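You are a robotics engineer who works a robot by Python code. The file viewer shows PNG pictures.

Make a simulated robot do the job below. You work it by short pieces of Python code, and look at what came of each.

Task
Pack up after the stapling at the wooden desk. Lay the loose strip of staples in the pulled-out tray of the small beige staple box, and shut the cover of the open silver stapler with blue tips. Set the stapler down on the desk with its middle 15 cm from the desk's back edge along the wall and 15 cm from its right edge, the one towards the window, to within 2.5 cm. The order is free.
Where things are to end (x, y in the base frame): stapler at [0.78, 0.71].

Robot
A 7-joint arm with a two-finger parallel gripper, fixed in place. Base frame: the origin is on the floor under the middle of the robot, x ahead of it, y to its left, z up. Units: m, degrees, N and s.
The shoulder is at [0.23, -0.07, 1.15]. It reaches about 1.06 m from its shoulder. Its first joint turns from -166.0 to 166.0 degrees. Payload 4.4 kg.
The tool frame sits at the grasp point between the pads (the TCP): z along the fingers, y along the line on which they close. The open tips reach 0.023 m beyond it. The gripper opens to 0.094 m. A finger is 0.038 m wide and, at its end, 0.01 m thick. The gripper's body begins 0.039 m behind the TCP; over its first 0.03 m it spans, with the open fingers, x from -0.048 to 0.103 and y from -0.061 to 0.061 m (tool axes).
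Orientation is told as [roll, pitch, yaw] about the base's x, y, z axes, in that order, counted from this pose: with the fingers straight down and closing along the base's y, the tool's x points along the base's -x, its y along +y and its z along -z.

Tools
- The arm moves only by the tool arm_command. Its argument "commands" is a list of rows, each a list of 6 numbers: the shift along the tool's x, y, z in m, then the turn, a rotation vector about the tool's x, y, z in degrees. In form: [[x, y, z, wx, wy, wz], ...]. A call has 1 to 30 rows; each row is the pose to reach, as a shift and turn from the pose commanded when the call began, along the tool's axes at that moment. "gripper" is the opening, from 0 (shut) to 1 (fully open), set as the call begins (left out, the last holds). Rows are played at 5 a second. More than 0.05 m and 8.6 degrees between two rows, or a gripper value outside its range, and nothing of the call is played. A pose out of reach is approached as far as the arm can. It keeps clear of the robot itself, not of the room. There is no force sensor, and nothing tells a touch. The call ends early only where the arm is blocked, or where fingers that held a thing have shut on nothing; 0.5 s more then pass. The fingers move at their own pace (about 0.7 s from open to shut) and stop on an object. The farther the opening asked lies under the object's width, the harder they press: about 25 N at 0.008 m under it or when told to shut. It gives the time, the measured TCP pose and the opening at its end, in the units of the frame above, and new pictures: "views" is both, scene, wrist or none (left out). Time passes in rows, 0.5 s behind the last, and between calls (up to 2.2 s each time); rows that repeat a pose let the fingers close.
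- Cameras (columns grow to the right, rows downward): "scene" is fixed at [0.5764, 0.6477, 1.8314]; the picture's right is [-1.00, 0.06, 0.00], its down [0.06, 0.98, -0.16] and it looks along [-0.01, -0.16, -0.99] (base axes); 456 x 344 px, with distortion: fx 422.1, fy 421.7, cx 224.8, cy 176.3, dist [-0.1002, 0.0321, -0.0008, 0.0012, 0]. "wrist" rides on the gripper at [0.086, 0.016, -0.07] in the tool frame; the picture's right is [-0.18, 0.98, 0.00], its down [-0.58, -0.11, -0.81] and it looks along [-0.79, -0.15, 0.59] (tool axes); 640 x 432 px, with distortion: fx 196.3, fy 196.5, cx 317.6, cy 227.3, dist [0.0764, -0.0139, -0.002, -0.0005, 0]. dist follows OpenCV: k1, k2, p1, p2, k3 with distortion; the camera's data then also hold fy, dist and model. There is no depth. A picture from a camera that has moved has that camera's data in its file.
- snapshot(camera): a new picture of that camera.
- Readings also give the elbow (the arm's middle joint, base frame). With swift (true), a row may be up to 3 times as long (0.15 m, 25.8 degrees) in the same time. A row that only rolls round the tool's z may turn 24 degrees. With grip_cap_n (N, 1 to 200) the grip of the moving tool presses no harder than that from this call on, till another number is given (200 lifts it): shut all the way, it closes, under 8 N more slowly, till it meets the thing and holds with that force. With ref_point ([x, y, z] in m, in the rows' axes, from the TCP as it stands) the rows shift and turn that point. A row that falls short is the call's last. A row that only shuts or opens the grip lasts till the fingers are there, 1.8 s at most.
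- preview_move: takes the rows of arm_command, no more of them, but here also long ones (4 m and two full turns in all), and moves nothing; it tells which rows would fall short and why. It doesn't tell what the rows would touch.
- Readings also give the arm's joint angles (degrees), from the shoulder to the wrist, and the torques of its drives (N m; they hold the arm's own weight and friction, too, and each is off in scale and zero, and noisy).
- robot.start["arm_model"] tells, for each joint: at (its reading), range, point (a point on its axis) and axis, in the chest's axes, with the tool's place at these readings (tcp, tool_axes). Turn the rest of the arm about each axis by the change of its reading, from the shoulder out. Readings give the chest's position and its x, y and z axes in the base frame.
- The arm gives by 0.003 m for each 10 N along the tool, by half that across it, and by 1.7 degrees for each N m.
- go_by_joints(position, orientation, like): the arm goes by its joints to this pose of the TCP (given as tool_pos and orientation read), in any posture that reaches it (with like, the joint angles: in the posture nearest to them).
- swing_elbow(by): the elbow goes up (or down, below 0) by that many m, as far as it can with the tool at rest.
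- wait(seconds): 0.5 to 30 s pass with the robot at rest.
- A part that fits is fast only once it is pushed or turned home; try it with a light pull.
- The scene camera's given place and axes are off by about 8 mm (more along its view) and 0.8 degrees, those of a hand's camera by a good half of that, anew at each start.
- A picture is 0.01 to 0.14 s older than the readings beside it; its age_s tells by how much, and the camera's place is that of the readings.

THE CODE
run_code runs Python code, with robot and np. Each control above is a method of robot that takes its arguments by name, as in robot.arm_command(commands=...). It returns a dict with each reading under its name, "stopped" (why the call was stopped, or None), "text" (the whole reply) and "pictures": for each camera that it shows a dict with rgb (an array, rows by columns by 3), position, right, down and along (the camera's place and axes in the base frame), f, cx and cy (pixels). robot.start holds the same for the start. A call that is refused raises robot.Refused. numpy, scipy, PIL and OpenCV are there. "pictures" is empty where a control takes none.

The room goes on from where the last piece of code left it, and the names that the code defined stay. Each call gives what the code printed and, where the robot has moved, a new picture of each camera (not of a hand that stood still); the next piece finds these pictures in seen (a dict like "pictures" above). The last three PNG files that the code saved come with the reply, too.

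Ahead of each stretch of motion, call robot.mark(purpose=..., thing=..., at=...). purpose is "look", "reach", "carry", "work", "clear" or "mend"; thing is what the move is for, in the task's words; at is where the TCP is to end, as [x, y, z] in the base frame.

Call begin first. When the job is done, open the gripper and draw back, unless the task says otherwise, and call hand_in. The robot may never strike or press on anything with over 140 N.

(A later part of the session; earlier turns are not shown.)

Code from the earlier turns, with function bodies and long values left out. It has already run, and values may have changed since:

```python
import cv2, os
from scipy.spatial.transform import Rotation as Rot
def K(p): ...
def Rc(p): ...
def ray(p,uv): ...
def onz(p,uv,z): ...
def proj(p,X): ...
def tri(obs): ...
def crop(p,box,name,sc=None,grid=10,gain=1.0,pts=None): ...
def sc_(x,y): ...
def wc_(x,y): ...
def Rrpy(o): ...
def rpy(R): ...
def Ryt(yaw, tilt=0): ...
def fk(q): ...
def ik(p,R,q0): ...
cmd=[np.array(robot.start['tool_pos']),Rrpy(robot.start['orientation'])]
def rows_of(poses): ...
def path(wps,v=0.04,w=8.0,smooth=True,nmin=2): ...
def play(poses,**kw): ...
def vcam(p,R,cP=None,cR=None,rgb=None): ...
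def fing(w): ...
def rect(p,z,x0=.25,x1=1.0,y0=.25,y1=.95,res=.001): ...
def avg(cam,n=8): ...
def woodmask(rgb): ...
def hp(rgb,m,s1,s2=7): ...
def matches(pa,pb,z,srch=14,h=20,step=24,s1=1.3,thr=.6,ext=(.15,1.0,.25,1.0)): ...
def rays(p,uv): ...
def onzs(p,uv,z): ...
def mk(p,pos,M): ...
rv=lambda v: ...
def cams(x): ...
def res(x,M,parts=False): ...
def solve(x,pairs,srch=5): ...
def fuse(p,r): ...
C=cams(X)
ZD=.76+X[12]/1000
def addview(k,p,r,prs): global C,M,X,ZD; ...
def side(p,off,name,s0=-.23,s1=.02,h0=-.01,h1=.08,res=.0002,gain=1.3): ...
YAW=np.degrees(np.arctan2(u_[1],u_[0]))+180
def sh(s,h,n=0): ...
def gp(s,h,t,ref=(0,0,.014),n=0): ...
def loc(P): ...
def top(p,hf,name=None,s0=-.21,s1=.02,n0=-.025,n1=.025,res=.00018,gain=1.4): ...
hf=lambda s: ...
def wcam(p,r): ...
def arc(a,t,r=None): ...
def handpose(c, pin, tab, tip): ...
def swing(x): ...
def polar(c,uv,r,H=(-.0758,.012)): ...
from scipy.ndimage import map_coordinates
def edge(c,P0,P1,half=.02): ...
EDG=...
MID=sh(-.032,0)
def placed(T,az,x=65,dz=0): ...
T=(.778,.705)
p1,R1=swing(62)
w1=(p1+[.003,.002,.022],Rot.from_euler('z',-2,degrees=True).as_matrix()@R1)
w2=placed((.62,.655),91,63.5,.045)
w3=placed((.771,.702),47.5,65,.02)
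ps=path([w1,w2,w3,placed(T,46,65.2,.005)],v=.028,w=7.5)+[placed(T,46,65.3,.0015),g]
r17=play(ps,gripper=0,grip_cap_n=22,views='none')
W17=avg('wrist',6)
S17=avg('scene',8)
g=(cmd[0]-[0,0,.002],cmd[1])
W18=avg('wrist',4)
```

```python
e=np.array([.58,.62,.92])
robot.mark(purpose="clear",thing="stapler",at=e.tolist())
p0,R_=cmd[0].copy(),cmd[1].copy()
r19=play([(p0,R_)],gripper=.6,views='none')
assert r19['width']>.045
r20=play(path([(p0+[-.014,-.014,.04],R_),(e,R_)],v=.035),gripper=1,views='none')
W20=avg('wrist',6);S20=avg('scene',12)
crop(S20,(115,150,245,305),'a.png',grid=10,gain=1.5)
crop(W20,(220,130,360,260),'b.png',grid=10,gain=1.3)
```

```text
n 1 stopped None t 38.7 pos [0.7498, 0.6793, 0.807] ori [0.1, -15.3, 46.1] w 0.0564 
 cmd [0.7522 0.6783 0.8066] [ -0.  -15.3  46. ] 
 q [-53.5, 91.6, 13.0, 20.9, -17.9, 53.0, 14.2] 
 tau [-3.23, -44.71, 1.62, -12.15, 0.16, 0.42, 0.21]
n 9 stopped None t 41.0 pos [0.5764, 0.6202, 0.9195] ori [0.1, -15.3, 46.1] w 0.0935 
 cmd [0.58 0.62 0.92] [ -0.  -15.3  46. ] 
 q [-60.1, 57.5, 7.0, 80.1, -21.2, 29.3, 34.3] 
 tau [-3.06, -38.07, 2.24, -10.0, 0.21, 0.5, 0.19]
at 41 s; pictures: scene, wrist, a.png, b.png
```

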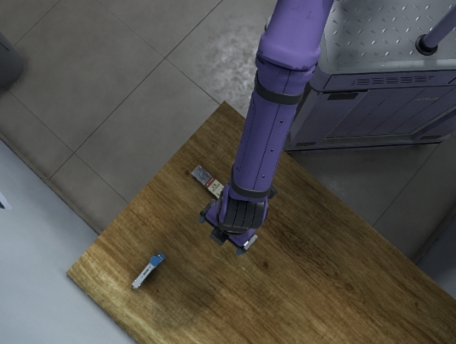

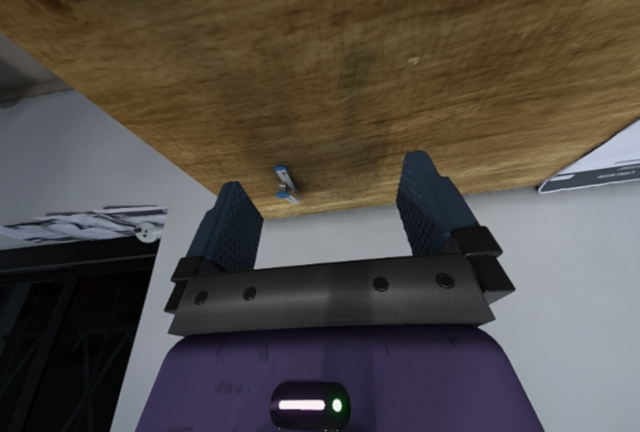

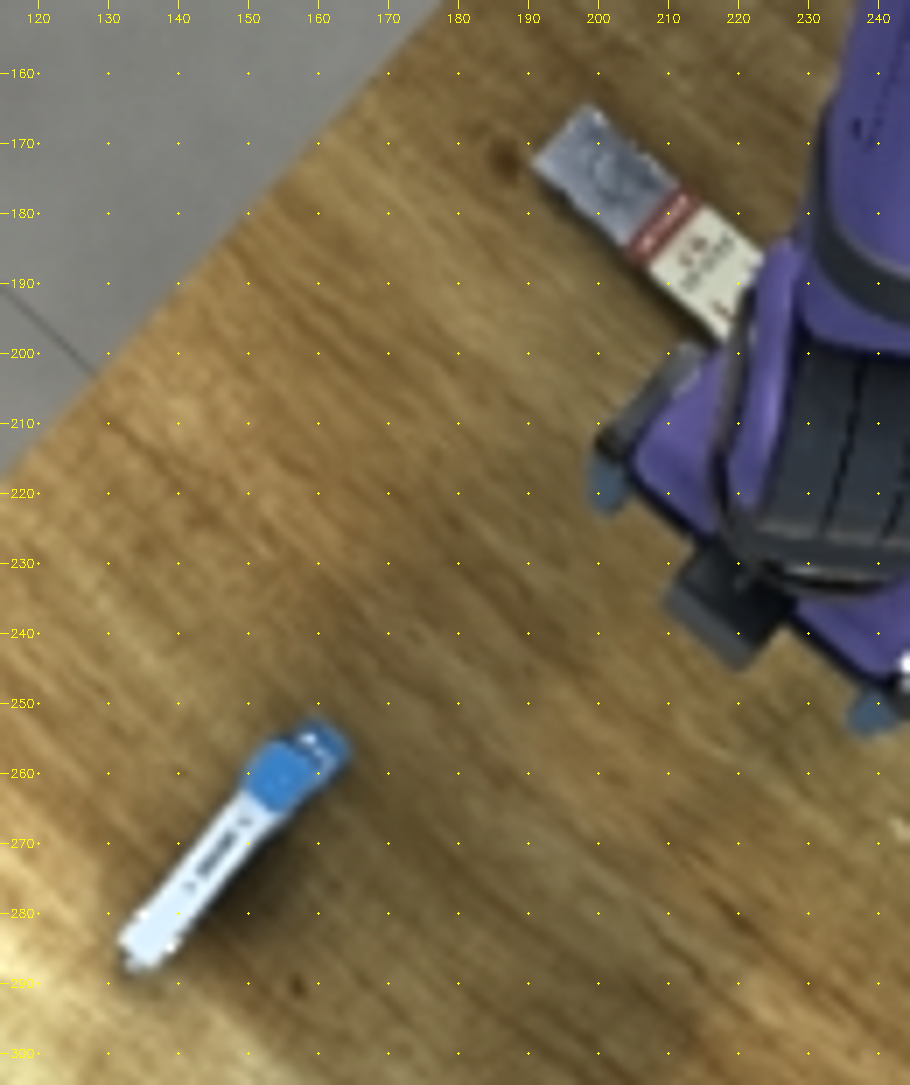

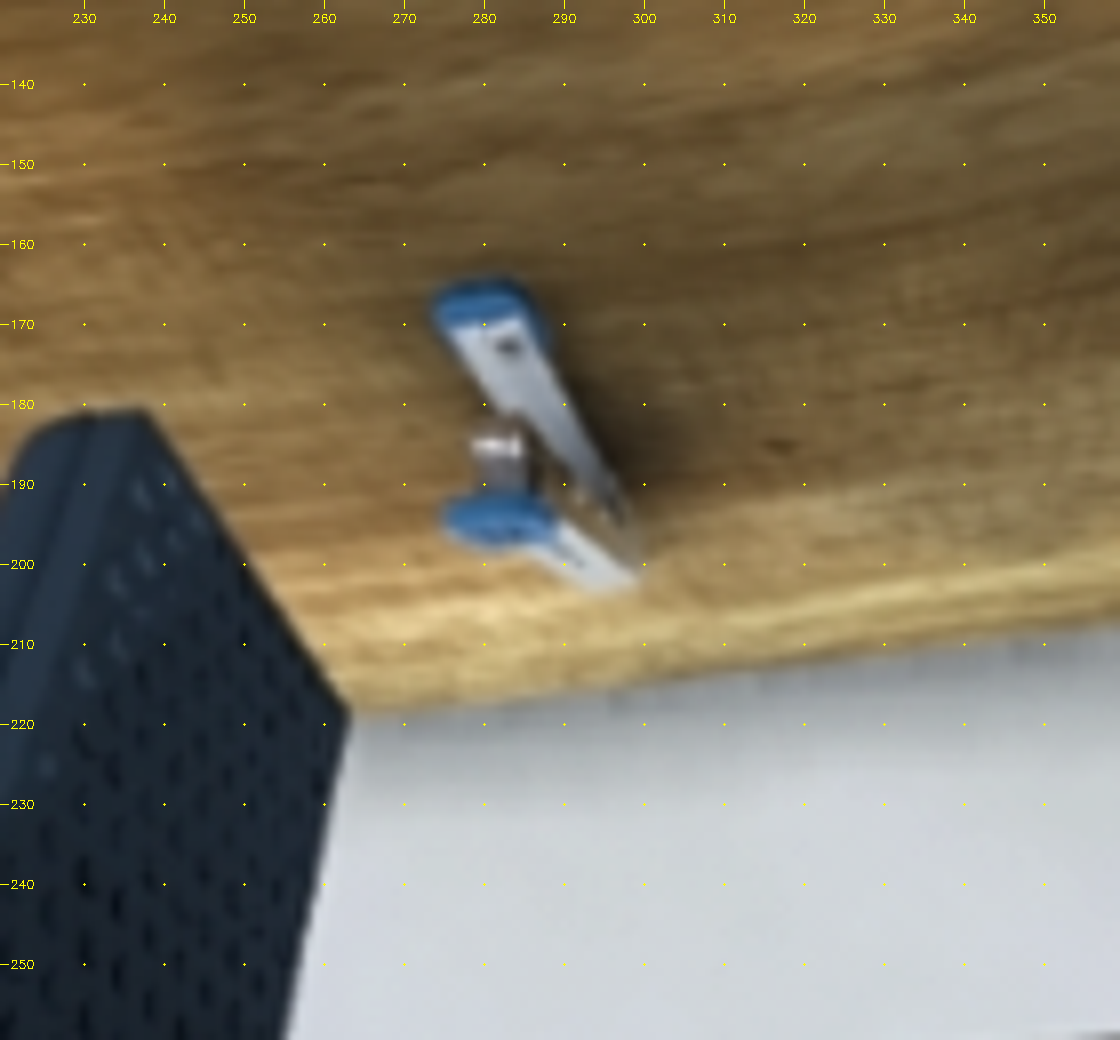

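```python
c=C['S'];a=onz(c,(162.3,253.7),ZD+.004);b=onz(c,(133.5,286.7),ZD+.012);m=(a+b)/2
pr,nr,pb,nb=EDG
print(a,b,np.linalg.norm(a-b),'middle',m,'right',nr@(m[:2]-pr),'back',nb@(m[:2]-pb))
c20=wcam(W20,r20);P,e=tri([(c,(156.8,256.8)),(c20,(280.5,192.7))]);print('cover nose height',P[2]-ZD,e,'expected shut',.012+.098*np.sin(np.radians(16.93+5.7)))
```

```text
[0.7386 0.667  0.7536] [0.8123 0.7443 0.7616] 0.10704539140686979 middle [0.7755 0.7057 0.7576] right 0.1531979728081595 back 0.14721802078920296
 reading [0.5764, 0.6202, 0.9195] [0.1, -15.3, 46.1] camera [0.5785 0.6186 0.9187] [  0.19 -15.19  46.1 ] fk [0.5755 0.6185 0.9209]
cover nose height 0.049179561443983166 [0.0003, 0.0003] expected shut 0.04970830884646725
at 41 s; pictures: none, as the robot has not moved
```

Request:
hand_in()

```text
Handed in.
```

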